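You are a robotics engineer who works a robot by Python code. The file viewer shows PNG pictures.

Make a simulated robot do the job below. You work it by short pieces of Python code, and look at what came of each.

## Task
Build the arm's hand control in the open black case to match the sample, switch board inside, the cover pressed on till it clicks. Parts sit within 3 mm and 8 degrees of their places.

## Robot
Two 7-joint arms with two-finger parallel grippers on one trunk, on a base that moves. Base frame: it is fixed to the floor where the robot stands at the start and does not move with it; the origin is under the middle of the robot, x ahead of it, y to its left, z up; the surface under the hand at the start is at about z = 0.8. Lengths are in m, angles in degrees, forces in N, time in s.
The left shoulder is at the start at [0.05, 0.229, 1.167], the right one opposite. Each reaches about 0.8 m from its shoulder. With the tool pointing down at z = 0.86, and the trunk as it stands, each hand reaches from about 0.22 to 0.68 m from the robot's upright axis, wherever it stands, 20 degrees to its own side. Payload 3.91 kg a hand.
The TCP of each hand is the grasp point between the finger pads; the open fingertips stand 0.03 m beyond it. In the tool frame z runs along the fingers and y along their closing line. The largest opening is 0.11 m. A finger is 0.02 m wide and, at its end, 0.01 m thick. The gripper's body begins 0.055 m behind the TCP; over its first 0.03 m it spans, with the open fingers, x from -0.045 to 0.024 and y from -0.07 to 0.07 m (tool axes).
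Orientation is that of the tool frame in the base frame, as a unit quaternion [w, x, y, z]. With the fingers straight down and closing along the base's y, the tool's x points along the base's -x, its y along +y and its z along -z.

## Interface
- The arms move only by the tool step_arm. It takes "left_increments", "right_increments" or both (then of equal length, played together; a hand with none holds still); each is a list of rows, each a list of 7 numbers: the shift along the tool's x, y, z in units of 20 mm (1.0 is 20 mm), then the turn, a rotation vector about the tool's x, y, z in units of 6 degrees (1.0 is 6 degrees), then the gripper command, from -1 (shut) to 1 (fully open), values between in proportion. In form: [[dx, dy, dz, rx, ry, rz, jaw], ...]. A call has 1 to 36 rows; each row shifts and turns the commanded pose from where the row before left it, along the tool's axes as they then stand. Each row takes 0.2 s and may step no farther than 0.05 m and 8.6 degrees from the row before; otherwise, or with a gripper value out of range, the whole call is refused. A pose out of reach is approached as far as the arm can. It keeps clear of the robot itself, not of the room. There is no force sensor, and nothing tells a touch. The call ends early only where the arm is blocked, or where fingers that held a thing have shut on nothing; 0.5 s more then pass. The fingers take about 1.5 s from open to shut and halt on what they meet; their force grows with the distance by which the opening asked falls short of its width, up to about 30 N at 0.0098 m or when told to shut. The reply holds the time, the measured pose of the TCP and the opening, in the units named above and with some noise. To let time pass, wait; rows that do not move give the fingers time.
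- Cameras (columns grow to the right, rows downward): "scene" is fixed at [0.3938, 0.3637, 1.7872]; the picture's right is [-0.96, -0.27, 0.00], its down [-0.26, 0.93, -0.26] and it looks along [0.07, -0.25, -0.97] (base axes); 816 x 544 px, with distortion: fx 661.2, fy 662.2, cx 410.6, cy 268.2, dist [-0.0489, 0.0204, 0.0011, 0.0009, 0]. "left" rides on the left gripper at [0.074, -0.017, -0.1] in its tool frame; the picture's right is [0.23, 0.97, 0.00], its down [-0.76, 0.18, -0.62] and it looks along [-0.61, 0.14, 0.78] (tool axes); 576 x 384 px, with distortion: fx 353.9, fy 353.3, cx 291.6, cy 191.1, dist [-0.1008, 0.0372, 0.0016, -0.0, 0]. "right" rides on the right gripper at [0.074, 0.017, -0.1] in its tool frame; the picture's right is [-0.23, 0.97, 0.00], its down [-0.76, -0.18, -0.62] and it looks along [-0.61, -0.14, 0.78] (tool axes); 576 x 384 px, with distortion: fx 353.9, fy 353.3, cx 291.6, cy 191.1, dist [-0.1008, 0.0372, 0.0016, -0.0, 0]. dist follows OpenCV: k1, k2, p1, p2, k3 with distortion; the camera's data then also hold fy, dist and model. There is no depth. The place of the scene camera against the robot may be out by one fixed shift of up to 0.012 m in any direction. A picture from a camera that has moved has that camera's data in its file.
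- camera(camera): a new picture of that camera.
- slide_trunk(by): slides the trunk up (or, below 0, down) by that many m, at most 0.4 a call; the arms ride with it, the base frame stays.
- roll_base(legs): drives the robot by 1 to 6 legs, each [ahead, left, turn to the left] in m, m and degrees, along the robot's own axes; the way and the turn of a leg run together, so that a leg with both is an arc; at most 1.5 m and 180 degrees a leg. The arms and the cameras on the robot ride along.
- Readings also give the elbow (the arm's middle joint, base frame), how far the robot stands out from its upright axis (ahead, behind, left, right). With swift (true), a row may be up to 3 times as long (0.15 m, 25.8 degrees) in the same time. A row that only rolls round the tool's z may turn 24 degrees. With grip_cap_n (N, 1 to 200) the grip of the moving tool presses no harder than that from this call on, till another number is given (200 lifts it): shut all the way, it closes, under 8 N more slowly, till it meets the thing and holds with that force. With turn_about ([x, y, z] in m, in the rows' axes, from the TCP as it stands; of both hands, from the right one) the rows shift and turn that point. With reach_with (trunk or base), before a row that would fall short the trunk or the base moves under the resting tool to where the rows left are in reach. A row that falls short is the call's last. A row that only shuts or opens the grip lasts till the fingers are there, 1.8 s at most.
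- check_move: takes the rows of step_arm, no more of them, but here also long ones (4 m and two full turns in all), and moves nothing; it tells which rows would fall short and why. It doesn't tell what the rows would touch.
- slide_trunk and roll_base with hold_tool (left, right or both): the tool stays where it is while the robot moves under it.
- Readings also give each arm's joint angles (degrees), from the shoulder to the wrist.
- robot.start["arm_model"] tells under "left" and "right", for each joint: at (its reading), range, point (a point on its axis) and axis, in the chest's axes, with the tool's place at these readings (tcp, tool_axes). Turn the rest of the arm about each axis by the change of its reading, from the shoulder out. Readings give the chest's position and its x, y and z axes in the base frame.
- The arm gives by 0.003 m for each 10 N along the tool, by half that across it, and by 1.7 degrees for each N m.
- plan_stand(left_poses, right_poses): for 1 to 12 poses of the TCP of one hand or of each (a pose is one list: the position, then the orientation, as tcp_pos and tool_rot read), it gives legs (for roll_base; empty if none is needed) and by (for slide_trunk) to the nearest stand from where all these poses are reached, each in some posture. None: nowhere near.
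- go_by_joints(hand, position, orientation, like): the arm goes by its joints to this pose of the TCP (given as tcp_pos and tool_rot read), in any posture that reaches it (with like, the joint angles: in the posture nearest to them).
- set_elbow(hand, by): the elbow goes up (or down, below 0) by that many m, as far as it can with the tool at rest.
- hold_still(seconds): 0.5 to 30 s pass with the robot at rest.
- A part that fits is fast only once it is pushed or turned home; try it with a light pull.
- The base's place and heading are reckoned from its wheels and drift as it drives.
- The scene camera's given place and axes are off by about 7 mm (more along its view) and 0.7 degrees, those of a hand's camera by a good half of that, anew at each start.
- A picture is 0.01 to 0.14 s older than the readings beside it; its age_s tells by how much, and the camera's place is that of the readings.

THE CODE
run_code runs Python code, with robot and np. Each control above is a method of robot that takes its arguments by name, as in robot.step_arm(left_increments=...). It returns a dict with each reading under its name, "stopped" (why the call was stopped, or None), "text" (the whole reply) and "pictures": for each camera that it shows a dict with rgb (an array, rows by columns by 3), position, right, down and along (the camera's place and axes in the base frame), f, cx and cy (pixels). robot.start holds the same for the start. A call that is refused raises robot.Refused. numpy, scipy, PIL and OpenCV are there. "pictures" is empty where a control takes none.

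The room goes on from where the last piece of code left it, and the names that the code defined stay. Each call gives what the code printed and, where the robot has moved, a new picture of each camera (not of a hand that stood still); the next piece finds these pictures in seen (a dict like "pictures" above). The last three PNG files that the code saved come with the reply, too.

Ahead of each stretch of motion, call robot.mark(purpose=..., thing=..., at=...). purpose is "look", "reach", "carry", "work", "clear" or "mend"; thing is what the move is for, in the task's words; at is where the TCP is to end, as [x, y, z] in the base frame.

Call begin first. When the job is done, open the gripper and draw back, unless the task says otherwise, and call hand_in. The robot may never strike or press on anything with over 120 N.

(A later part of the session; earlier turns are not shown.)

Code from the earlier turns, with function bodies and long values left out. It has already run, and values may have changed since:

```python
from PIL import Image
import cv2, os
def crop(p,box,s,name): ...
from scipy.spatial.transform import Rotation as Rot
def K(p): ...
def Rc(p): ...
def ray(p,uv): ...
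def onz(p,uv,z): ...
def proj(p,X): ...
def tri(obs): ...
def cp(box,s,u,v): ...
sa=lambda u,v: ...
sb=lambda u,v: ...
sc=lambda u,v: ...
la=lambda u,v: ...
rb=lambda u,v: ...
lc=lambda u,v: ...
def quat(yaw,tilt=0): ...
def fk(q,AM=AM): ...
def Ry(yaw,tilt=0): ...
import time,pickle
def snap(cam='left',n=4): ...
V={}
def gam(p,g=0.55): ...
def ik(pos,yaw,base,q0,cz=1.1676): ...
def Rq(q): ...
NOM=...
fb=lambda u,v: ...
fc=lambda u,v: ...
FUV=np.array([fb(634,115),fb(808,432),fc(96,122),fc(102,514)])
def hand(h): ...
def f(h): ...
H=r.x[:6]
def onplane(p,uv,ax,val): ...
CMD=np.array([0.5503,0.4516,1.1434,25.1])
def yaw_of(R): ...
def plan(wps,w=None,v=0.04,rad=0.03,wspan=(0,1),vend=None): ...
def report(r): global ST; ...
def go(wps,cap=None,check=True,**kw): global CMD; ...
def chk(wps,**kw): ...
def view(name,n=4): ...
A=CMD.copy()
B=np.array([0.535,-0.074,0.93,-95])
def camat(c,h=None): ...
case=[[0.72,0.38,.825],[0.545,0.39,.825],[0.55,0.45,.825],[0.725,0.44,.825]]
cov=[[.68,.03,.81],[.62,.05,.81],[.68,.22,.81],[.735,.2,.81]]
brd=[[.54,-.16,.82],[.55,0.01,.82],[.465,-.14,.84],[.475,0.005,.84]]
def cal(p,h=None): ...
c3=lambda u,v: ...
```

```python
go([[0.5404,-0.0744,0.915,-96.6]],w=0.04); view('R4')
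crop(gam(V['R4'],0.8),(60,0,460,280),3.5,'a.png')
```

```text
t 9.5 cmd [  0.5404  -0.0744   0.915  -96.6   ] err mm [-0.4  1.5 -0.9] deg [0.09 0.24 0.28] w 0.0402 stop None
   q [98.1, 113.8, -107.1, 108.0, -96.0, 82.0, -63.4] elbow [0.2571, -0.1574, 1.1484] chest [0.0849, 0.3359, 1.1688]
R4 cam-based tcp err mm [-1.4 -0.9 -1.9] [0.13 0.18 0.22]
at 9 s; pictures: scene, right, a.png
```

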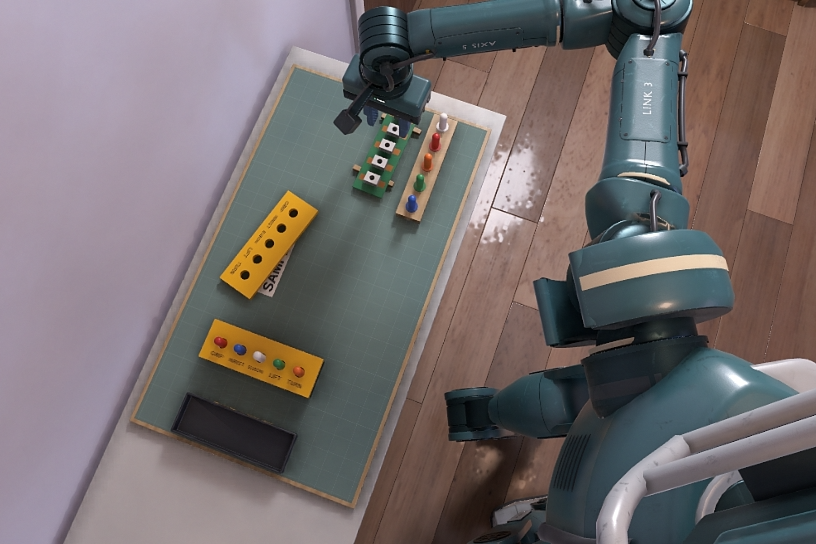

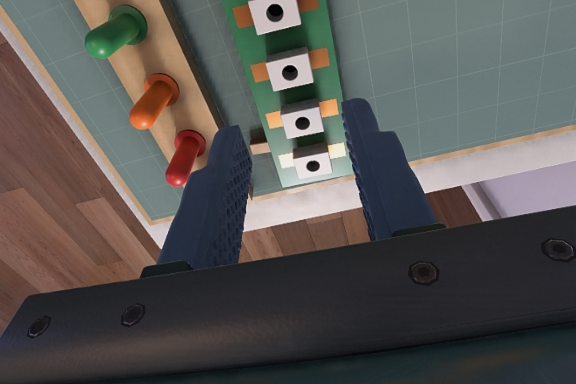

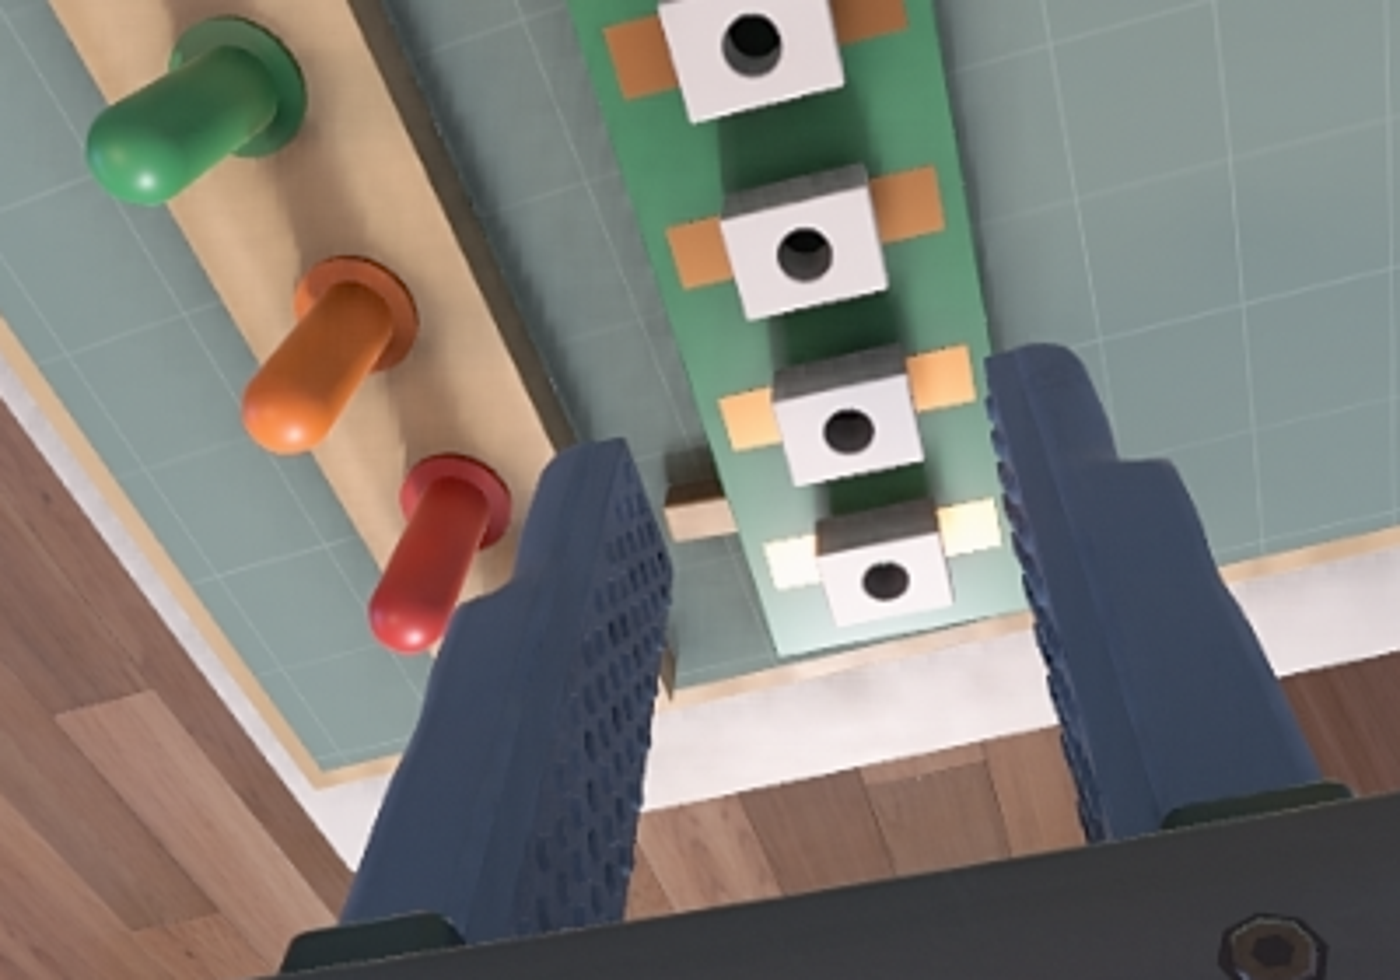

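```python
src=r'''
from scipy.ndimage import map_coordinates, gaussian_filter
X={};PR={};VW={};OBS={};PTS=[]
def par(n,v,s): X[n]=float(v);PR[n]=(float(v),s)
def pose_par(k,p,yaw,sp=0.01,sy=3,st=1e-4,sz=None):
    for a,v in zip('xyz',p): par(k+'.'+a,v,sp if (a!='z' or sz is None) else sz)
    par(k+'.yaw',np.radians(yaw),np.radians(sy));par(k+'.rx',0,st);par(k+'.ry',0,st)
def rv(a,b,c): return cv2.Rodrigues(np.array([a,b,c],float))[0]
def rz(a): c,s=np.cos(a),np.sin(a);return np.array([[c,-s,0],[s,c,0],[0,0,1.]])
RN=Rc(NOM);FLIP=np.diag([-1.,1,-1])
def tcp(x,v):
    w=VW[v];t=w['t']+[x[v+'.x'],x[v+'.y'],x[v+'.z']];R=rv(x[v+'.rx'],x[v+'.ry'],x[v+'.rz'])@w['R']
    if w.get('pre'):
        B=rz(x['base.yaw']);t=B@(t-[.5,0,0])+[.5+x['base.x'],x['base.y'],0];R=B@R
    return t,R
def campose(x,v):
    t,R=tcp(x,v)
    if VW[v]['cam']!='right': return t,R
    return t+R@(NOM['position']+[x['h.x'],x['h.y'],x['h.z']]),R@rv(x['h.rx'],x['h.ry'],x['h.rz'])@RN
def camof(v):
    t,R=campose(X,v);q=dict(V[v]);q['position']=t;q['right'],q['down'],q['along']=R.T;return q
def pj(p,t,R,P):
    c=(P-t)@R;z=np.maximum(c[:,2],1e-3);x=c[:,0]/z;y=c[:,1]/z;k1,k2,p1,p2,k3=p['dist'];r2=x*x+y*y;f=1+k1*r2+k2*r2**2
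    return np.c_[p['f']*(x*f+2*p1*x*y+p2*(r2+2*x*x))+p['cx'],p['fy']*(y*f+p1*(r2+2*y*y)+2*p2*x*y)+p['cy']]
def opose(x,k,v):
    if k=='tool': return tcp(x,v)
    t=np.array([x[k+'.x'],x[k+'.y'],x[k+'.z']]);R=rz(x[k+'.yaw'])@rv(x[k+'.rx'],x[k+'.ry'],0)
    if k.startswith('H'):
        a,B=tcp(x,v);B=B@FLIP;return a+B@t,B@R
    return t,R
def seg(a,b,n,m=0.08): t=np.linspace(m,1-m,n)[:,None];a=np.array(a,float);b=np.array(b,float);return a+(b-a)*t,np.tile((b-a)/np.linalg.norm(b-a),(n,1))
def rect(cx,L,W,z,nl,nw,m=0.08):
    l,w=L/2,W/2;return [seg([cx-l,-w,z],[cx+l,-w,z],nl,m),seg([cx+l,-w,z],[cx+l,w,z],nw,m),seg([cx+l,w,z],[cx-l,w,z],nl,m),seg([cx-l,w,z],[cx-l,-w,z],nw,m)]
def circ(cx,r,z,n):
    a=np.arange(n)*2*np.pi/n;return np.c_[cx+r*np.cos(a),r*np.sin(a),z+0*a],np.c_[-np.sin(a),np.cos(a),0*a]
def curves(x,kind,v,c):
    if kind=='board':
        o=rect(0,x['bL'],x['bW'],-x['sH'],24,8)
        for i in range(-2,3): o+=rect(i*x['pitch'],x['sL'],x['sW'],0,4,5,0.2)+[circ(i*x['pitch'],x['sR'],0,12)]
        return o
    if kind in('cover','sample'):
        o=rect(0,x['cL'],x['cW'],0,24,10)
        if kind=='cover': o+=[circ(i*x['pitch'],x['cR'],0,14) for i in range(-2,3)]
        return o
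    if kind=='case': return rect(0,x['kL'],x['kW'],0,24,10)+rect(0,x['kL']-2*x['kT'],x['kW']-2*x['kT'],0,24,10)
    if kind=='rack': return rect(0,x['rL'],x['rW'],0,24,8)
    if kind=='grid':
        g=x['g'];o=[]
        for i in range(-6,7): o.append(seg([i*g,-12.5*g,0],[i*g,12.5*g,0],26,0))
        for j in range(-12,13): o.append(seg([-6.5*g,j*g,0],[6.5*g,j*g,0],14,0))
        return o
    if kind=='button':
        r=x['uR'];h=x['uH']-r;o=[circ(0,x['uF'],0,20)]
        d=np.hypot(c[0],c[1]);a=np.arctan2(c[1],c[0]);b=np.arccos(min(1,r/d))
        for s in(1,-1): p=[r*np.cos(a+s*b),r*np.sin(a+s*b)];o.append(seg(p+[0.012],p+[h],8,0.02))
        e=c-[0,0,h];D=np.linalg.norm(e);e=e/D;u=np.cross([0,0,1.],e);u/=np.linalg.norm(u);w=np.cross(e,u);t=np.linspace(.15,np.pi-.15,12)[:,None]
        o.append((np.array([0,0,h])+e*r*r/D+r*np.sqrt(1-r*r/D/D)*(np.cos(t)*u+np.sin(t)*w),-np.sin(t)*u+np.cos(t)*w));return o
    if kind=='fing':
        w=(VW[v]['w']+x[v+'.w']+x['fo'])/2;f=x['fw'];o=[]
        for s in(1,-1): o+=[seg([f,s*w,.03],[-f,s*w,.03],6,.15),seg([-f,s*w,.03],[-f,s*w,0],6,.15),seg([f,s*w,.03],[f,s*(w+.003),.03],3,.25)]
        return o
def boxes(kind,v):
    x=X
    if kind=='board': return [([0,0,-x['sH']-.001],[x['bL']/2,x['bW']/2,.001])]+[([i*x['pitch'],0,-x['sH']/2],[x['sL']/2,x['sW']/2,x['sH']/2]) for i in range(-2,3)]
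    if kind=='cover': return [([0,0,-.005],[x['cL']/2,x['cW']/2,.005])]
    if kind=='sample': return [([0,0,-.018],[x['cL']/2,x['cW']/2,.018])]+[([i*x['pitch'],0,.013],[.007,.007,.013]) for i in range(-2,3)]
    if kind=='case':
        l,w,t=x['kL']/2,x['kW']/2,x['kT']/2;h=(x['case.z']-x['mat.z'])/2
        return [([0,s*(w-t),-h],[l,t,h]) for s in(1,-1)]+[([s*(l-t),0,-h],[t,w,h]) for s in(1,-1)]+[([0,0,-2*h+.001],[l,w,.001])]
    if kind=='rack': return [([0,0,-.006],[x['rL']/2,x['rW']/2,.006])]
    if kind=='button': return [([0,0,x['uH']/2],[x['uR'],x['uR'],x['uH']/2])]
    if kind=='fing':
        w=VW[v]['w']/2;return [([0,s*(w+.005),.017],[.01,.005,.0135]) for s in(1,-1)]+[([0,s*(w+.0075),-.025],[.01,.0075,.03]) for s in(1,-1)]+[([-.0105,0,-.08],[.0345,.09,.026])]
    return []
def model(x,v,k,kind):
    ct,cR=campose(x,v);t,R=opose(x,k,v);cs=curves(x,kind,v,R.T@(ct-t))
    return np.vstack([c[0] for c in cs])@R.T+t,cs,R,ct,cR
def hidden(v,k0,kind0,P,ct,cid):
    hid=np.zeros(len(P),bool)
    for k,kind in VW[v]['objs']:
        t,R=opose(X,k,v);o=(P-t)@R;d=(ct-P)@R;d[abs(d)<1e-9]=1e-9
        infl=-0.0002 if k==k0 else (0.003 if kind0=='grid' else 0.001)
        if k==k0 and kind=='button': infl=0.0003
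        if k==k0 and kind=='fing': infl=-0.0007
        for c,h in boxes(kind,v):
            h=np.array(h)+infl;t1=(np.array(c)-h-o)/d;t2=(np.array(c)+h-o)/d
            a=np.minimum(t1,t2).max(1);b=np.maximum(t1,t2).min(1);m=(a<b)&(b>0)&(a<1)
            if k==k0 and kind=='button': m&=cid==0
            hid|=m
    return hid
SKIP=set()
def detect(v,k,kind,rng=3,thr=4):
    p=V[v];P,cs,R,ct,cR=model(X,v,k,kind);T=np.vstack([c[1] for c in cs])@R.T;cid=np.concatenate([[i]*len(c[0]) for i,c in enumerate(cs)])
    uv=pj(p,ct,cR,P);tg=pj(p,ct,cR,P+T*1e-4)-uv;tg/=np.linalg.norm(tg,axis=1)[:,None]+1e-12;n=np.c_[-tg[:,1],tg[:,0]]
    Hh,Ww=p['img'].shape[:2];cc=(P-ct)@cR
    ok=(uv[:,0]>4)&(uv[:,0]<Ww-5)&(uv[:,1]>4)&(uv[:,1]<Hh-5)&(cc[:,2]>0.02)&~hidden(v,k,kind,P,ct,cid)
    for c in set(cid):
        if (v,k,c) in SKIP: ok&=cid!=c
    if kind=='fing' and VW[v]['w']<0.06: ok&=(cid!=0)&(cid!=1)
    idx=np.where(ok)[0]
    if len(idx)==0: OBS.pop((v,k),None);return
    s=np.arange(-rng-2,rng+2.01,0.125);al=np.array([-1,0,1.]) if kind!='grid' else np.arange(-5,5.1,1)
    G=uv[idx,None,None,:]+n[idx,None,None,:]*s[None,:,None,None]+tg[idx,None,None,:]*al[None,None,:,None]
    if 'sm' not in p: p['sm']=gaussian_filter(p['img'],(0.6,0.6,0))
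    I=np.stack([map_coordinates(p['sm'][...,c],[G[...,1],G[...,0]],order=3,mode='nearest').mean(2) for c in range(3)],-1)
    if kind=='grid': g=I.mean(-1);sc_=np.minimum(g[:,16:-16]-g[:,:-32],g[:,16:-16]-g[:,32:]);sc=g[:,16:-16]-(g[:,:-32]+g[:,32:])/2;th=1.5
    else: sc=np.linalg.norm(I[:,20:-12]-I[:,12:-20],axis=-1);sc_=sc;th=thr
    ss=s[16:-16];pk=np.zeros_like(sc,bool);pk[:,1:-1]=(sc[:,1:-1]>=sc[:,:-2])&(sc[:,1:-1]>sc[:,2:])&(sc_[:,1:-1]>th)
    wsc=np.where(pk,sc*np.exp(-ss**2/(2*(rng*0.6)**2)),0);j=wsc.argmax(1);good=wsc.max(1)>0
    idx=idx[good];OBS[(v,k)]=dict(kind=kind,idx=idx,uv=uv[idx]+n[idx]*ss[j[good]][:,None],n=n[idx],cid=cid[idx])
class Rec(dict):
    def __getitem__(s,k): s.used.add(k);return dict.__getitem__(s,k)
def solve(it=4,sig=0.6,free=None,views=None,pts=True,edges=True,cs=0.5):
    names=[n for n in X if free is None or any(n==f or n.startswith(f+'.') for f in free)];ix={n:i for i,n in enumerate(names)};blocks=[]
    if edges:
      for (v,k),o in OBS.items():
        if len(o['idx']) and (views is None or v in views):
            def f(x,v=v,k=k,o=o):
                P,_,_,ct,cR=model(x,v,k,o['kind']);return ((pj(V[v],ct,cR,P[o['idx']])-o['uv'])*o['n']).sum(1)
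            blocks.append((f,sig,cs,o))
    if pts:
      for o in PTS:
        if views is None or o['v'] in views:
            def f(x,o=o):
                ct,cR=campose(x,o['v']);t,R=opose(x,o['k'],o['v']);return (pj(V[o['v']],ct,cR,np.array(o['P'](x),float)@R.T+t)-o['uv']).ravel()
            blocks.append((f,0.8,2.0,o))
    for _ in range(it):
        sg=np.array([PR[n][1] for n in names]);A=np.diag(1/sg**2);b=np.array([X[n]-PR[n][0] for n in names])/sg**2
        for f,s,c,o in blocks:
            x=Rec(X);x.used=set();r=f(x);o['res']=r;us=[n for n in x.used if n in ix]
            if not us: continue
            x=dict(X);J=np.zeros((len(r),len(us)))
            for i,n in enumerate(us): x[n]+=1e-6;J[:,i]=(f(x)-r)/1e-6;x[n]=X[n]
            w=1/(1+(r/c)**2)/s**2;ii=[ix[n] for n in us];A[np.ix_(ii,ii)]+=J.T@(J*w[:,None]);b[ii]+=J.T@(w*r)
        d=-np.linalg.solve(A,b)
        for n,di in zip(names,d): X[n]+=di
    SD.update(zip(names,np.sqrt(np.diag(np.linalg.inv(A)))))
SD={}
def show(*ks):
    for k in ks:
        o=[]
        for n in X:
            if n==k or n.startswith(k+'.') or (k=='dims' and '.' not in n):
                f=180/np.pi if n.split('.')[-1] in('yaw','rx','ry','rz') else 1000
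                o.append('%s %.2f(%.2f)'%(n,X[n]*f,SD.get(n,0)*f))
        print(', '.join(o))
def addview(v,objs,pre=False):
    p=V[v]
    if p['cam']=='right':
        R1=Rc(p)@RN.T;t1=p['position']-R1@NOM['position'];s=p['st'];R2=Rq(s['right_tool_rot']);t2=np.array(s['right_tcp_pos'])
        R=Rot.from_matrix([R1,R2]).mean().as_matrix();VW[v]=dict(cam='right',t=(t1+t2)/2,R=R,w=s['right_gripper_width'],pre=pre,objs=objs+[('tool','fing')]);sp,sr=0.0005,np.radians(0.08);par(v+'.w',0,0.0003)
    else: VW[v]=dict(cam=p['cam'],t=np.array(p['position']),R=Rc(p),objs=list(objs));sp,sr=0.015,np.radians(0.8)
    for a in 'xyz': par(v+'.'+a,0,sp);par(v+'.r'+a,0,sr)
def overlay(v,box,s,name,g=0.7):
    im=np.array(Image.fromarray(gam(V[v],g)).crop(box).resize((int((box[2]-box[0])*s),int((box[3]-box[1])*s)),Image.BICUBIC))
    for k,kind in VW[v]['objs']:
        P,cs,R,ct,cR=model(X,v,k,kind);cid=np.concatenate([[i]*len(c[0]) for i,c in enumerate(cs)]);uv=pj(V[v],ct,cR,P)[~hidden(v,k,kind,P,ct,cid)]
        for q in uv:
            if abs(q).max()<2000: cv2.circle(im,tuple(int(round(a)) for a in (q-box[:2]+.5)*s-.5),2,(255,0,255),-1)
        if (v,k) in OBS:
            for q in OBS[(v,k)]['uv']: cv2.circle(im,tuple(int(round(a)) for a in (q-box[:2]+.5)*s-.5),1,(0,255,255),-1)
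    Image.fromarray(im).save(name)
def stats(views=None):
    for v in views or VW: print(v,' '.join('%s:%d/%.2f'%(k,len(o['idx']),np.median(abs(o['res']))) for (vv,k),o in OBS.items() if vv==v and 'res' in o))
'''
open('fit.py','w').write(src);exec(src)
for n,v in zip(['x','y','z','rx','ry','rz'],H): par('h.'+n,0,0.003 if len(n)==1 else 0.006);X['h.'+n]=v
for n,v,s in [('fw',.0095,.0005),('fo',0,.0005),('pitch',.03,.002),('bL',.16,.01),('bW',.05,.005),('sH',.012,.004),('sL',.016,.003),('sW',.022,.003),('sR',.004,.001),('cL',.172,.01),('cW',.06,.005),('cR',.007,.002),('kL',.172,.01),('kW',.06,.005),('kT',.003,.001),('rL',.18,.01),('rW',.04,.005),('g',.025,.002),('uR',.006,.001),('uH',.035,.01),('uF',.009,.002),('base.x',0,.01),('base.y',0,.01),('base.yaw',0,.02)]: par(n,v,s)
pose_par('board0',[.54,-.074,.825],-96.6,st=0.003);pose_par('cover0',[.67,.135,.815],71,st=0.003);pose_par('sample',[.62,.30,.835],-4);pose_par('case',[.625,.415,.825],-4);pose_par('rack',[.475,-.065,.812],-94)
OB0=[('board0','board'),('cover0','cover'),('sample','sample'),('case','case'),('rack','rack')]
V['R0']['st']={k:v for k,v in robot.start.items() if k!='pictures'}
addview('R0',OB0,pre=True)
for v in('R1','R2','R3','R4','S0'): addview(v,OB0)
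def pt(v,k,Pf,uv): PTS.append(dict(v=v,k=k,P=Pf,uv=np.array(uv,float)))
holes=lambda ii:(lambda x:[[i*x['pitch'],0,0] for i in ii])
def corn(L,W,sg,z=None): return lambda x:[[a*x[L]/2,b*x[W]/2,-x[z] if z else 0] for a,b in sg]
c4=lambda u,v:cp((60,0),3.5,u,v);c3b=lambda u,v:cp((160,50),5,u,v);c1=lambda u,v:cp((110,0),6,u,v);c1f=lambda u,v:cp((0,0),2,u,v)
M=lambda f,l:[f(*a) for a in l]
pt('S0','board0',holes([2,1,0,-1,-2]),M(sa,[(432,170),(388,264),(343,359),(298,457),(252,555)]))
pt('R0','board0',holes([2,1,0,-1,-2]),M(rb,[(249,420),(402,400),(556,382),(712,363),(868,345)]))
pt('R3','board0',holes([2,1,0,-1,-2]),M(c3b,[(404,989),(446,888),(495,776),(549,649),(610,507)]))
pt('R4','board0',holes([2,1,0,-1]),M(c4,[(885,581),(849,431),(805,254),(752,45)]))
CS=[(1,1),(1,-1),(-1,-1),(-1,1)]
pt('S0','board0',corn('bL','bW',CS,'sH'),M(sa,[(381,96),(549,158),(308,679),(135,609)]))
pt('R0','board0',corn('bL','bW',CS,'sH'),M(rb,[(175,528),(128,290),(967,183),(960,435)]))
pt('R3','board0',corn('bL','bW',CS[1:],'sH'),M(c3b,[(270,984),(508,311),(802,410)]))
pt('R4','board0',corn('bL','bW',CS[1:2],'sH'),M(c4,[(779,657)]))
pt('S0','cover0',holes([-2,-1,0,1,2]),M(sc,[(560,198),(489,289),(417,381),(344,475),(270,570)]))
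pt('R3','cover0',holes([-2,-1,0]),M(c3,[(1109,192),(1186,108),(1272,17)]))
pt('R2','cover0',holes([-2,-1]),M(c3,[(215,408),(275,414)]))
pt('R1','cover0',holes([0,1,2]),M(c1f,[(31,114),(82,137),(132,159)]))
C2=[(-1,-1),(-1,1),(1,1),(1,-1)]
pt('S0','cover0',corn('cL','cW',C2),M(sc,[(529,61),(710,183),(298,716),(118,586)]))
pt('R2','cover0',corn('cL','cW',C2),M(c3,[(180,449),(152,352),(505,389),(505,483)]))
pt('R1','cover0',corn('cL','cW',C2[2:]),M(c1f,[(182,138),(164,214)]))
C3=[(1,-1),(-1,-1),(-1,1),(1,1)]
pt('S0','sample',corn('cL','cW',C3),M(sb,[(276,94),(821,298),(745,491),(192,281)]))
pt('R2','sample',corn('cL','cW',C3),M(c3,[(607,454),(518,93),(671,70),(725,442)]))
pt('R1','sample',corn('cL','cW',[C3[0],C3[3]]),M(c1,[(78,638),(358,701)]))
pt('S0','case',corn('kL','kW',C3),M(sb,[(137,461),(686,671),(610,868),(55,652)]))
pt('R2','case',corn('kL','kW',C3),M(c3,[(832,414),(810,43),(965,29),(952,404)]))
pt('R1','case',corn('kL','kW',[C3[0],C3[3]]),M(c1,[(618,721),(880,781)]))
pt('S0','rack',corn('rL','rW',CS),M(sa,[(625,171),(766,219),(541,816),(396,765)]))
pt('R3','rack',corn('rL','rW',CS[2:]),M(c3b,[(65,89),(341,167)]))
pt('R0','rack',corn('rL','rW',[CS[0],CS[3]]),M(rb,[(92,186),(1068,12)]))
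pt('R1','tool',lambda x:[[a*x['fw'],b*(.055+x['fo']/2),.03] for a,b in [(1,-1),(-1,-1),(1,1),(-1,1)]],FUV)
solve(15,edges=False)
show('h','dims','base','board0','cover0','sample','case','rack','R0','R1','R2','R3','R4','S0')
for o in PTS: print(o['v'],o['k'],o['res'].round(1))
```

```text
h.x -4.20(0.60), h.y -1.95(0.47), h.z 3.34(0.65), h.rx -0.27(0.13), h.ry -0.21(0.18), h.rz 0.29(0.13)
fw 9.51(0.18), fo 0.10(0.47), pitch 29.97(0.15), bL 161.66(0.77), bW 49.32(0.55), sH 11.80(0.62), sL 16.00(3.00), sW 22.00(3.00), sR 4.00(1.00), cL 171.51(0.81), cW 58.31(0.54), cR 7.00(2.00), kL 170.35(1.38), kW 57.73(0.74), kT 3.00(1.00), rL 179.29(0.98), rW 39.83(0.67), g 25.00(2.00), uR 6.00(1.00), uH 35.00(10.00), uF 9.00(2.00)
base.x -2.02(1.32), base.y 7.12(1.29), base.yaw -0.40(0.29)
board0.x 540.43(0.49), board0.y -67.34(0.80), board0.z 831.96(1.39), board0.yaw -96.56(0.20), board0.rx 0.00(0.17), board0.ry 0.04(0.16)
cover0.x 668.88(1.17), cover0.y 134.23(0.80), cover0.z 819.88(1.82), cover0.yaw 71.20(0.27), cover0.rx -0.01(0.17), cover0.ry 0.02(0.17)
sample.x 619.25(1.19), sample.y 303.61(0.78), sample.z 838.04(2.30), sample.yaw -3.92(0.24), sample.rx -0.00(0.01), sample.ry -0.00(0.01)
case.x 624.83(1.62), case.y 413.87(0.88), case.z 827.08(3.38), case.yaw -3.84(0.24), case.rx 0.00(0.01), case.ry 0.00(0.01)
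rack.x 471.08(0.65), rack.y -53.27(0.97), rack.z 825.89(1.92), rack.yaw -93.85(0.30), rack.rx 0.00(0.01), rack.ry 0.00(0.01)
R0.w 0.00(0.30), R0.x -0.01(0.50), R0.rx -0.00(0.08), R0.y 0.02(0.50), R0.ry 0.00(0.08), R0.z -0.02(0.49), R0.rz -0.00(0.08)
R1.w 0.00(0.30), R1.x -0.34(0.46), R1.rx 0.01(0.07), R1.y -0.13(0.46), R1.ry 0.06(0.07), R1.z -0.18(0.48), R1.rz -0.05(0.07)
R2.w 0.00(0.30), R2.x 0.51(0.44), R2.rx 0.01(0.07), R2.y 0.21(0.44), R2.ry -0.07(0.07), R2.z 0.14(0.47), R2.rz 0.07(0.07)
R3.w 0.00(0.30), R3.x -0.47(0.41), R3.rx 0.01(0.08), R3.y 0.22(0.42), R3.ry 0.03(0.08), R3.z -0.09(0.45), R3.rz -0.02(0.07)
R4.w 0.00(0.30), R4.x 0.33(0.44), R4.rx -0.01(0.08), R4.y -0.35(0.45), R4.ry -0.01(0.08), R4.z 0.08(0.47), R4.rz -0.01(0.08)
S0.x -5.18(7.47), S0.rx 0.23(0.37), S0.y -4.92(6.56), S0.ry 0.60(0.44), S0.z 0.31(3.75), S0.rz 0.27(0.15)
S0 board0 [ 0.1 -0.   0.1  0.1  0.2  0.2  0.1  0.1  0.2  0.3]
R0 board0 [ 0.3 -0.1  0.2 -0.   0.3 -0.2  0.2 -0.1  0.1 -0.1]
R3 board0 [-0.1  0.3  0.1  0.1  0.  -0.2  0.1 -0.2  0.1 -0.2]
R4 board0 [ 0.   0.1 -0.1  0.2  0.2  0.2  0.5 -0.1]
S0 board0 [-0.4 -0.2 -0.4  0.1  0.4 -0.3  0.2 -0. ]
R0 board0 [-0.4  0.1 -0.3  0.1 -0.   0.4  0.  -0. ]
R3 board0 [-0.5 -0.1 -0.  -0.2 -0.3 -0. ]
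R4 board0 [-0.1 -0.1]
S0 cover0 [ 0.   0.1  0.   0.1  0.1  0.   0.1 -0.1  0.2 -0.2]
R3 cover0 [-0.   0.3  0.1  0.3 -0.2 -0.5]
R2 cover0 [0.8 0.1 0.4 0.2]
R1 cover0 [ 0.4 -0.4  0.3 -0.3 -0.3 -0.2]
S0 cover0 [ 0.4  0.   0.1 -0.2  0.1  0.  -0.1 -0. ]
R2 cover0 [-0.2 -0.1 -0.   0.4 -0.   0.8  0.4  0.2]
R1 cover0 [-0.2 -0.1 -0.2  0.1]
S0 sample [-0.1 -0.1 -0.  -0.4 -0.1 -0.2  0.3  0.1]
R2 sample [-0.2  0.1 -0.1 -0.5  0.3  0.4  0.3  0.2]
R1 sample [ 0.2 -0.2  0.1 -0.3]
S0 case [ 0.2 -0.  -0.1 -0.1 -0.4  0.5 -0.2  0.5]
R2 case [ 0.1  0.3  0.1  0.4 -0.3 -0.7 -0.3 -0.4]
R1 case [-0.2  0.1 -0.3  0.1]
S0 rack [-0.1  0.  -0.1 -0.3 -0.2 -0.  -0.4  0.1]
R3 rack [-0.1 -0.3 -0.2  0.1]
R0 rack [ 0.  -0.1 -0.4  0.1]
R1 tool [ 0.2 -0.1 -0.3  0.2  0.1 -0.  -0.3  0. ]
at 9 s; pictures: none, as the robot has not moved
```

```python
print(tri([(camof('S0'),(355,508)),(camof('R1'),c1f(511,329))]), tri([(camof('S0'),(131,421)),(camof('R1'),c1f(511,329)),(camof('R2'),c3(958,484))]))
zm=0.811
for uv in [(457,223),(655,125),(810,173),(622,250)]: print(onz(camof('R3'),c3b(*uv),zm))
for uv in [(1076,215),(1227,147),(1243,331),(1100,366)]: print(onz(camof('R4'),c4(*uv),zm))
COL=['white','red','orange','green','blue']
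for c,f,t in zip(COL,[(675,248),(630,364),(585,482),(538,604),(491,727)],[(684,187),(638,310),(590,432),(542,557),(492,683)]):
    b=onz(camof('S0'),sa(*f),0.828);o,d=ray(camof('S0'),sa(*t));s=(b-o)[:2]@d[:2]/(d[:2]@d[:2]);print(c,b,o+d*s)
    pose_par(c+'0',b,0,sp=0.003,sy=1e-3,st=0.004)
print(tri([(camof('S0'),sa(542,557)),(camof('R4'),c4(142,151))]),tri([(camof('S0'),sa(590,432)),(camof('R4'),c4(290,409))]))
def ortho(v,z,x0,x1,y0,y1,res=0.0005):
    xs=np.arange(x1,x0,-res);ys=np.arange(y1,y0,-res);Y,Xg=np.meshgrid(ys,xs);uv=proj(camof(v),np.c_[Xg.ravel(),Y.ravel(),np.full(Y.size,z)]).astype(np.float32).reshape(*Y.shape,2)
    return cv2.remap(gam(V[v],0.7),uv[...,0],uv[...,1],cv2.INTER_CUBIC)
Image.fromarray(ortho('S0',zm,0.38,0.82,-0.22,0.5)).save('a.png');Image.fromarray(ortho('R2',zm,0.38,0.82,-0.22,0.5)).save('b.png');Image.fromarray(ortho('R3',zm,0.38,0.82,-0.22,0.5)).save('c.png')
```

```text
(array([0.4094, 0.4201, 1.3399]), array([0.0127, 0.0127])) (array([0.7784, 0.4429, 0.8093]), array([0.0009, 0.0013, 0.0005]))
[0.5148 0.024  0.811 ]
[0.5408 0.0466 0.811 ]
[0.5656 0.0452 0.811 ]
[0.5408 0.0258 0.811 ]
[ 0.5813 -0.0827  0.811 ]
[ 0.6065 -0.0797  0.811 ]
[ 0.6042 -0.1118  0.811 ]
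[ 0.5793 -0.1102  0.811 ]
white [ 0.4658 -0.1249  0.828 ] [ 0.4654 -0.1249  0.8622]
red [ 0.4684 -0.0891  0.828 ] [ 0.4677 -0.0892  0.8601]
orange [ 0.4707 -0.0534  0.828 ] [ 0.4705 -0.0535  0.8594]
green [ 0.4732 -0.0172  0.828 ] [ 0.4729 -0.0173  0.8596]
blue [0.4757 0.0186 0.828 ] [0.4757 0.0186 0.8597]
(array([ 0.473 , -0.0176,  0.8587]), array([0.0001, 0.0001])) (array([ 0.4706, -0.0538,  0.8588]), array([0., 0.]))
at 9 s; pictures: a.png, b.png, c.png
```

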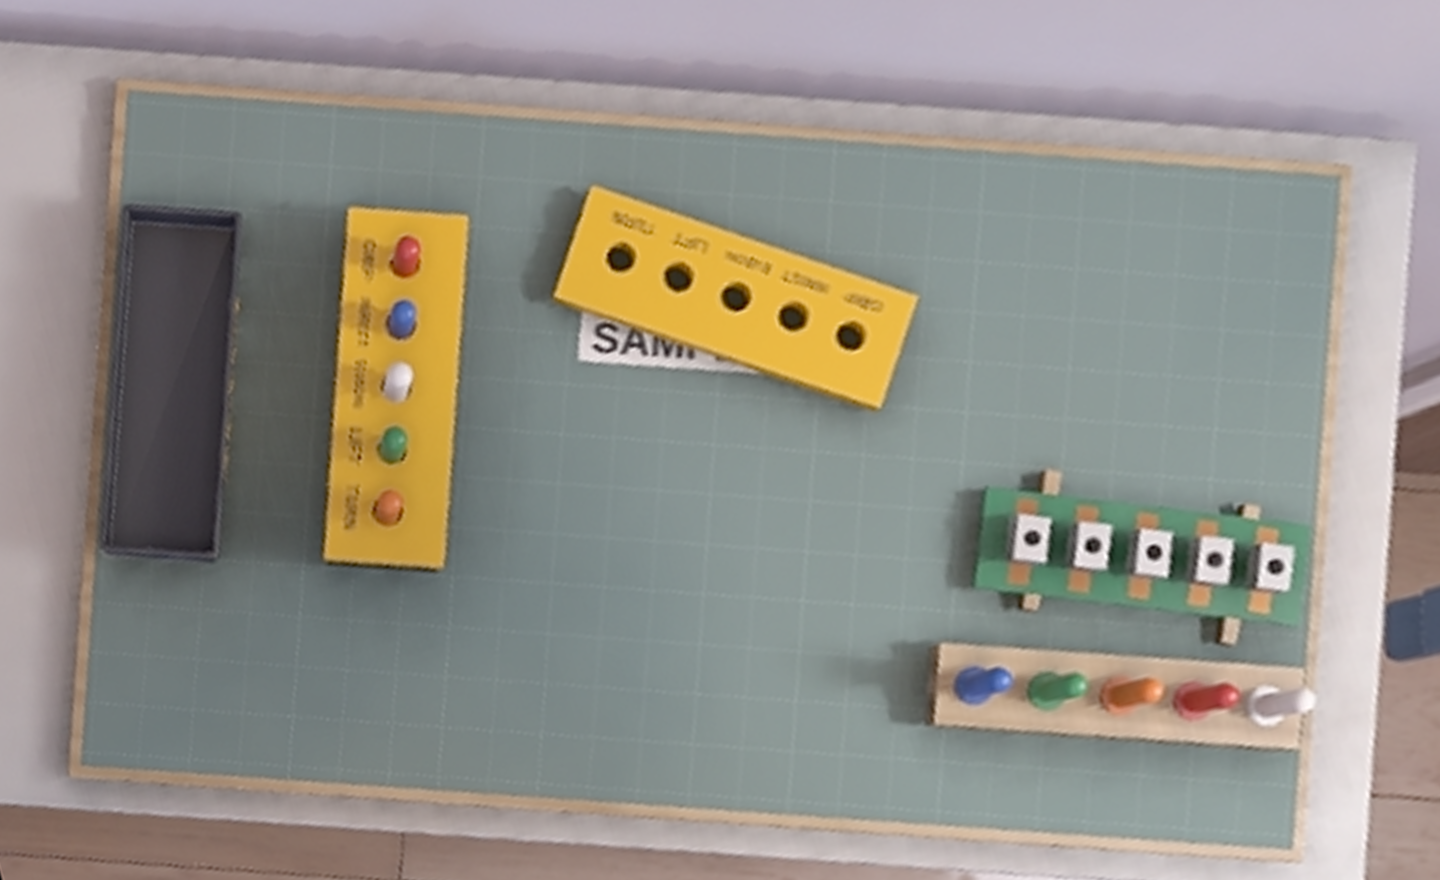

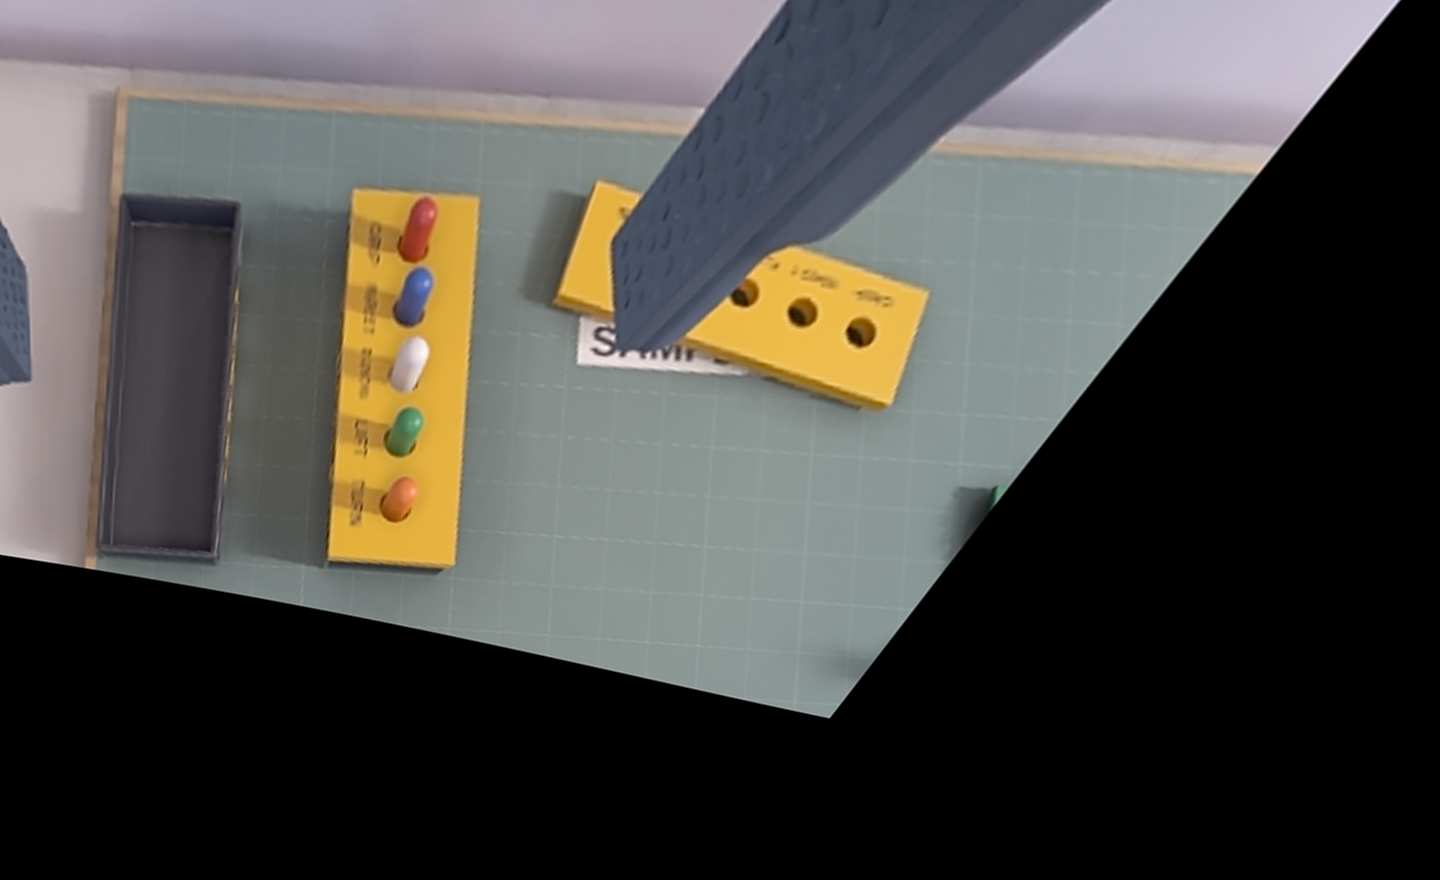

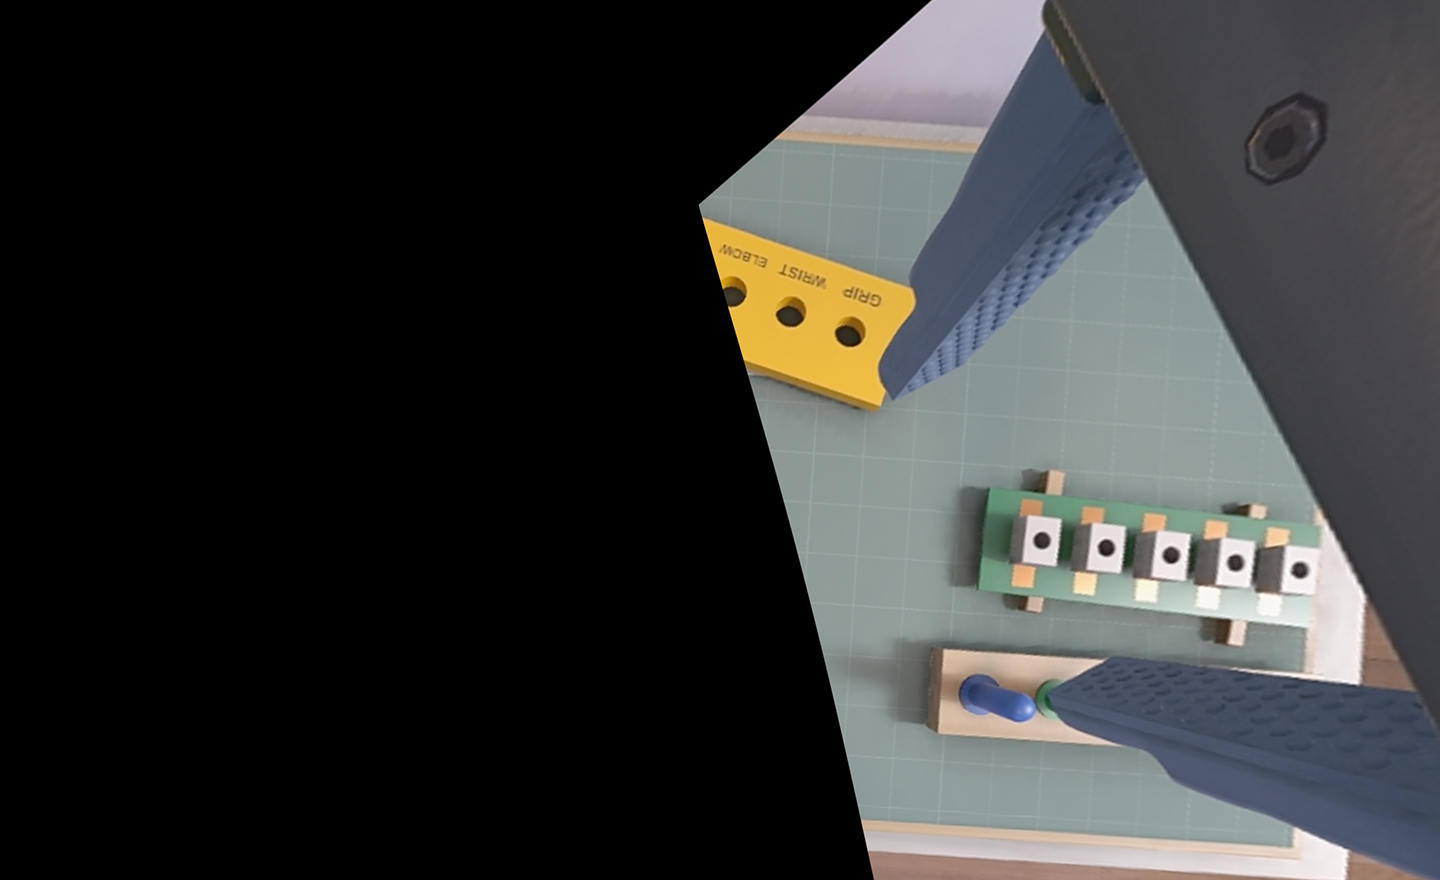

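```python
pose_par('mat',[0.584,0.1445,0.807],-3.9,st=1e-4)
def ridge(v):
    g=V[v]['img'].mean(-1);return np.clip(gaussian_filter(g,0.6)-gaussian_filter(g,2),-4,4)
Rg=rz(X['mat.yaw'])
for v in ('S0','R2','R3','R4'):
    rd=ridge(v);c=camof(v);out=[]
    for ax in(0,1):
        best=[]
        for o in np.arange(-.0125,.0125,.0002):
            cs=curves(X,'grid',v,None);Pg=np.vstack([a[0] for a in (cs[:13] if ax==0 else cs[13:])]);Pg[:,ax]+=o
            uv=proj(c,Pg@Rg.T+[0.584,0.1445,0.807]);best.append((map_coordinates(rd,[uv[:,1],uv[:,0]],order=1).sum(),o))
        out.append(max(best))
    print(v,np.array(out).round(4))
```

```text
S0 [[371.9401  -0.0105]
 [125.2401  -0.0003]]
R2 [[190.7766  -0.0107]
 [ 28.9534   0.0071]]
R3 [[48.7615 -0.0109]
 [97.6445 -0.0011]]
R4 [[33.9703  0.0113]
 [40.6013 -0.0013]]
at 9 s; pictures: none, as the robot has not moved
```

```python
pose_par('mat',np.array([0.584,0.1445,0.807])+Rg@[-0.0107,-0.0005,0],-3.9,st=1e-4)
X['uR']=.0062;X['uH']=.037;X['uF']=.0095
for v in VW: VW[v]['objs']=[o for o in VW[v]['objs'] if o[1] not in('grid','button')]+[('mat','grid')]+[(c+'0','button') for c in COL]
def detall(rng,views=None):
    for v in views or VW:
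        for k,kind in VW[v]['objs']: detect(v,k,kind,min(rng,1.5) if kind=='case' and (VW[v]['t'][2]>1.05) else rng)
t0=time.time()
for rng in(4,3,2,1.5):
    detall(rng);solve(3)
print(time.time()-t0)
show('h','dims','base','mat','board0','cover0','sample','case','rack',*[c+'0' for c in COL],'R1','R2','R3','R4');stats()
overlay('R4',(60,0,460,280),3.5,'a.png');overlay('R2',(150,0,500,230),4,'b.png');overlay('R3',(100,0,576,280),3,'c.png')
```

```text
7.877031087875366
h.x -3.40(0.27), h.y -1.82(0.15), h.z 2.29(0.41), h.rx -0.30(0.05), h.ry -0.31(0.06), h.rz 0.35(0.05)
fw 9.62(0.06), fo 1.03(0.31), pitch 30.04(0.05), bL 161.97(0.31), bW 49.78(0.12), sH 12.00(0.18), sL 15.88(0.09), sW 21.76(0.10), sR 3.91(0.04), cL 170.69(0.30), cW 58.38(0.13), cR 7.16(0.05), kL 169.69(0.41), kW 56.76(0.20), kT 1.74(0.10), rL 179.98(0.37), rW 39.93(0.13), g 25.04(0.03), uR 5.89(0.04), uH 37.83(0.26), uF 9.59(0.06)
base.x -2.24(0.76), base.y 6.89(0.75), base.yaw -0.32(0.10)
mat.x 572.52(0.33), mat.y 145.49(0.32), mat.z 810.71(0.65), mat.yaw -3.87(0.06), mat.rx 0.00(0.01), mat.ry 0.00(0.01)
board0.x 540.50(0.33), board0.y -67.36(0.47), board0.z 832.69(0.64), board0.yaw -96.53(0.07), board0.rx 0.06(0.13), board0.ry 0.07(0.10)
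cover0.x 668.00(0.40), cover0.y 135.16(0.38), cover0.z 822.64(0.68), cover0.yaw 71.34(0.11), cover0.rx 0.01(0.15), cover0.ry -0.06(0.12)
sample.x 618.27(0.47), sample.y 304.27(0.35), sample.z 841.27(0.84), sample.yaw -3.87(0.10), sample.rx -0.00(0.01), sample.ry -0.00(0.01)
case.x 623.47(0.58), case.y 413.70(0.38), case.z 831.26(1.10), case.yaw -3.66(0.09), case.rx 0.00(0.01), case.ry -0.00(0.01)
rack.x 470.73(0.34), rack.y -53.27(0.46), rack.z 826.65(0.66), rack.yaw -93.87(0.10), rack.rx -0.00(0.01), rack.ry -0.00(0.01)
white0.x 465.80(0.42), white0.y -125.18(0.56), white0.z 828.69(1.03), white0.yaw -0.00(0.00), white0.rx -0.05(0.22), white0.ry -0.02(0.22)
red0.x 468.14(0.37), red0.y -89.11(0.49), red0.z 828.08(0.69), red0.yaw -0.00(0.00), red0.rx 0.03(0.20), red0.ry 0.02(0.20)
orange0.x 470.60(0.37), orange0.y -53.22(0.45), orange0.z 828.31(0.69), orange0.yaw -0.00(0.00), orange0.rx -0.09(0.19), orange0.ry 0.06(0.20)
green0.x 473.12(0.36), green0.y -17.26(0.42), green0.z 827.84(0.71), green0.yaw 0.00(0.00), green0.rx -0.07(0.16), green0.ry -0.02(0.20)
blue0.x 475.64(0.33), blue0.y 18.91(0.50), blue0.z 828.21(0.92), blue0.yaw 0.00(0.00), blue0.rx 0.11(0.22), blue0.ry -0.01(0.19)
R1.w -0.16(0.17), R1.x -0.29(0.41), R1.rx 0.01(0.06), R1.y -0.42(0.40), R1.ry 0.07(0.06), R1.z -0.47(0.40), R1.rz -0.05(0.05)
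R2.w -0.19(0.16), R2.x 0.45(0.37), R2.rx -0.01(0.05), R2.y 0.44(0.35), R2.ry -0.10(0.06), R2.z 0.31(0.33), R2.rz 0.14(0.04)
R3.w 0.38(0.16), R3.x -0.41(0.31), R3.rx -0.02(0.06), R3.y 0.58(0.31), R3.ry 0.06(0.06), R3.z -0.11(0.28), R3.rz 0.04(0.05)
R4.w 0.43(0.21), R4.x 0.30(0.36), R4.rx -0.03(0.07), R4.y -0.67(0.38), R4.ry -0.05(0.06), R4.z -0.01(0.31), R4.rz -0.13(0.05)
R0 board0:214/0.13 cover0:26/0.12 rack:29/0.12 tool:30/0.12 mat:170/0.13 white0:31/0.14 red0:31/0.15 orange0:10/0.13
R1 cover0:80/0.12 sample:48/0.12 case:110/0.66 tool:30/0.01 mat:43/0.12
R2 cover0:77/0.01 sample:65/0.11 case:128/0.30 tool:29/0.02 mat:177/0.13
R3 board0:189/0.12 cover0:60/0.13 rack:27/0.02 tool:30/0.12 mat:95/0.13 blue0:41/0.14 green0:1/0.15
R4 board0:147/0.13 rack:18/0.01 tool:18/0.12 mat:57/0.13 red0:30/0.12 orange0:41/0.13 green0:42/0.14
S0 board0:209/0.12 cover0:138/0.11 sample:68/0.10 case:134/0.21 rack:61/0.00 mat:335/0.12 white0:42/0.14 red0:41/0.13 orange0:38/0.14 green0:41/0.07 blue0:41/0.13
at 9 s; pictures: a.png, b.png, c.png
```

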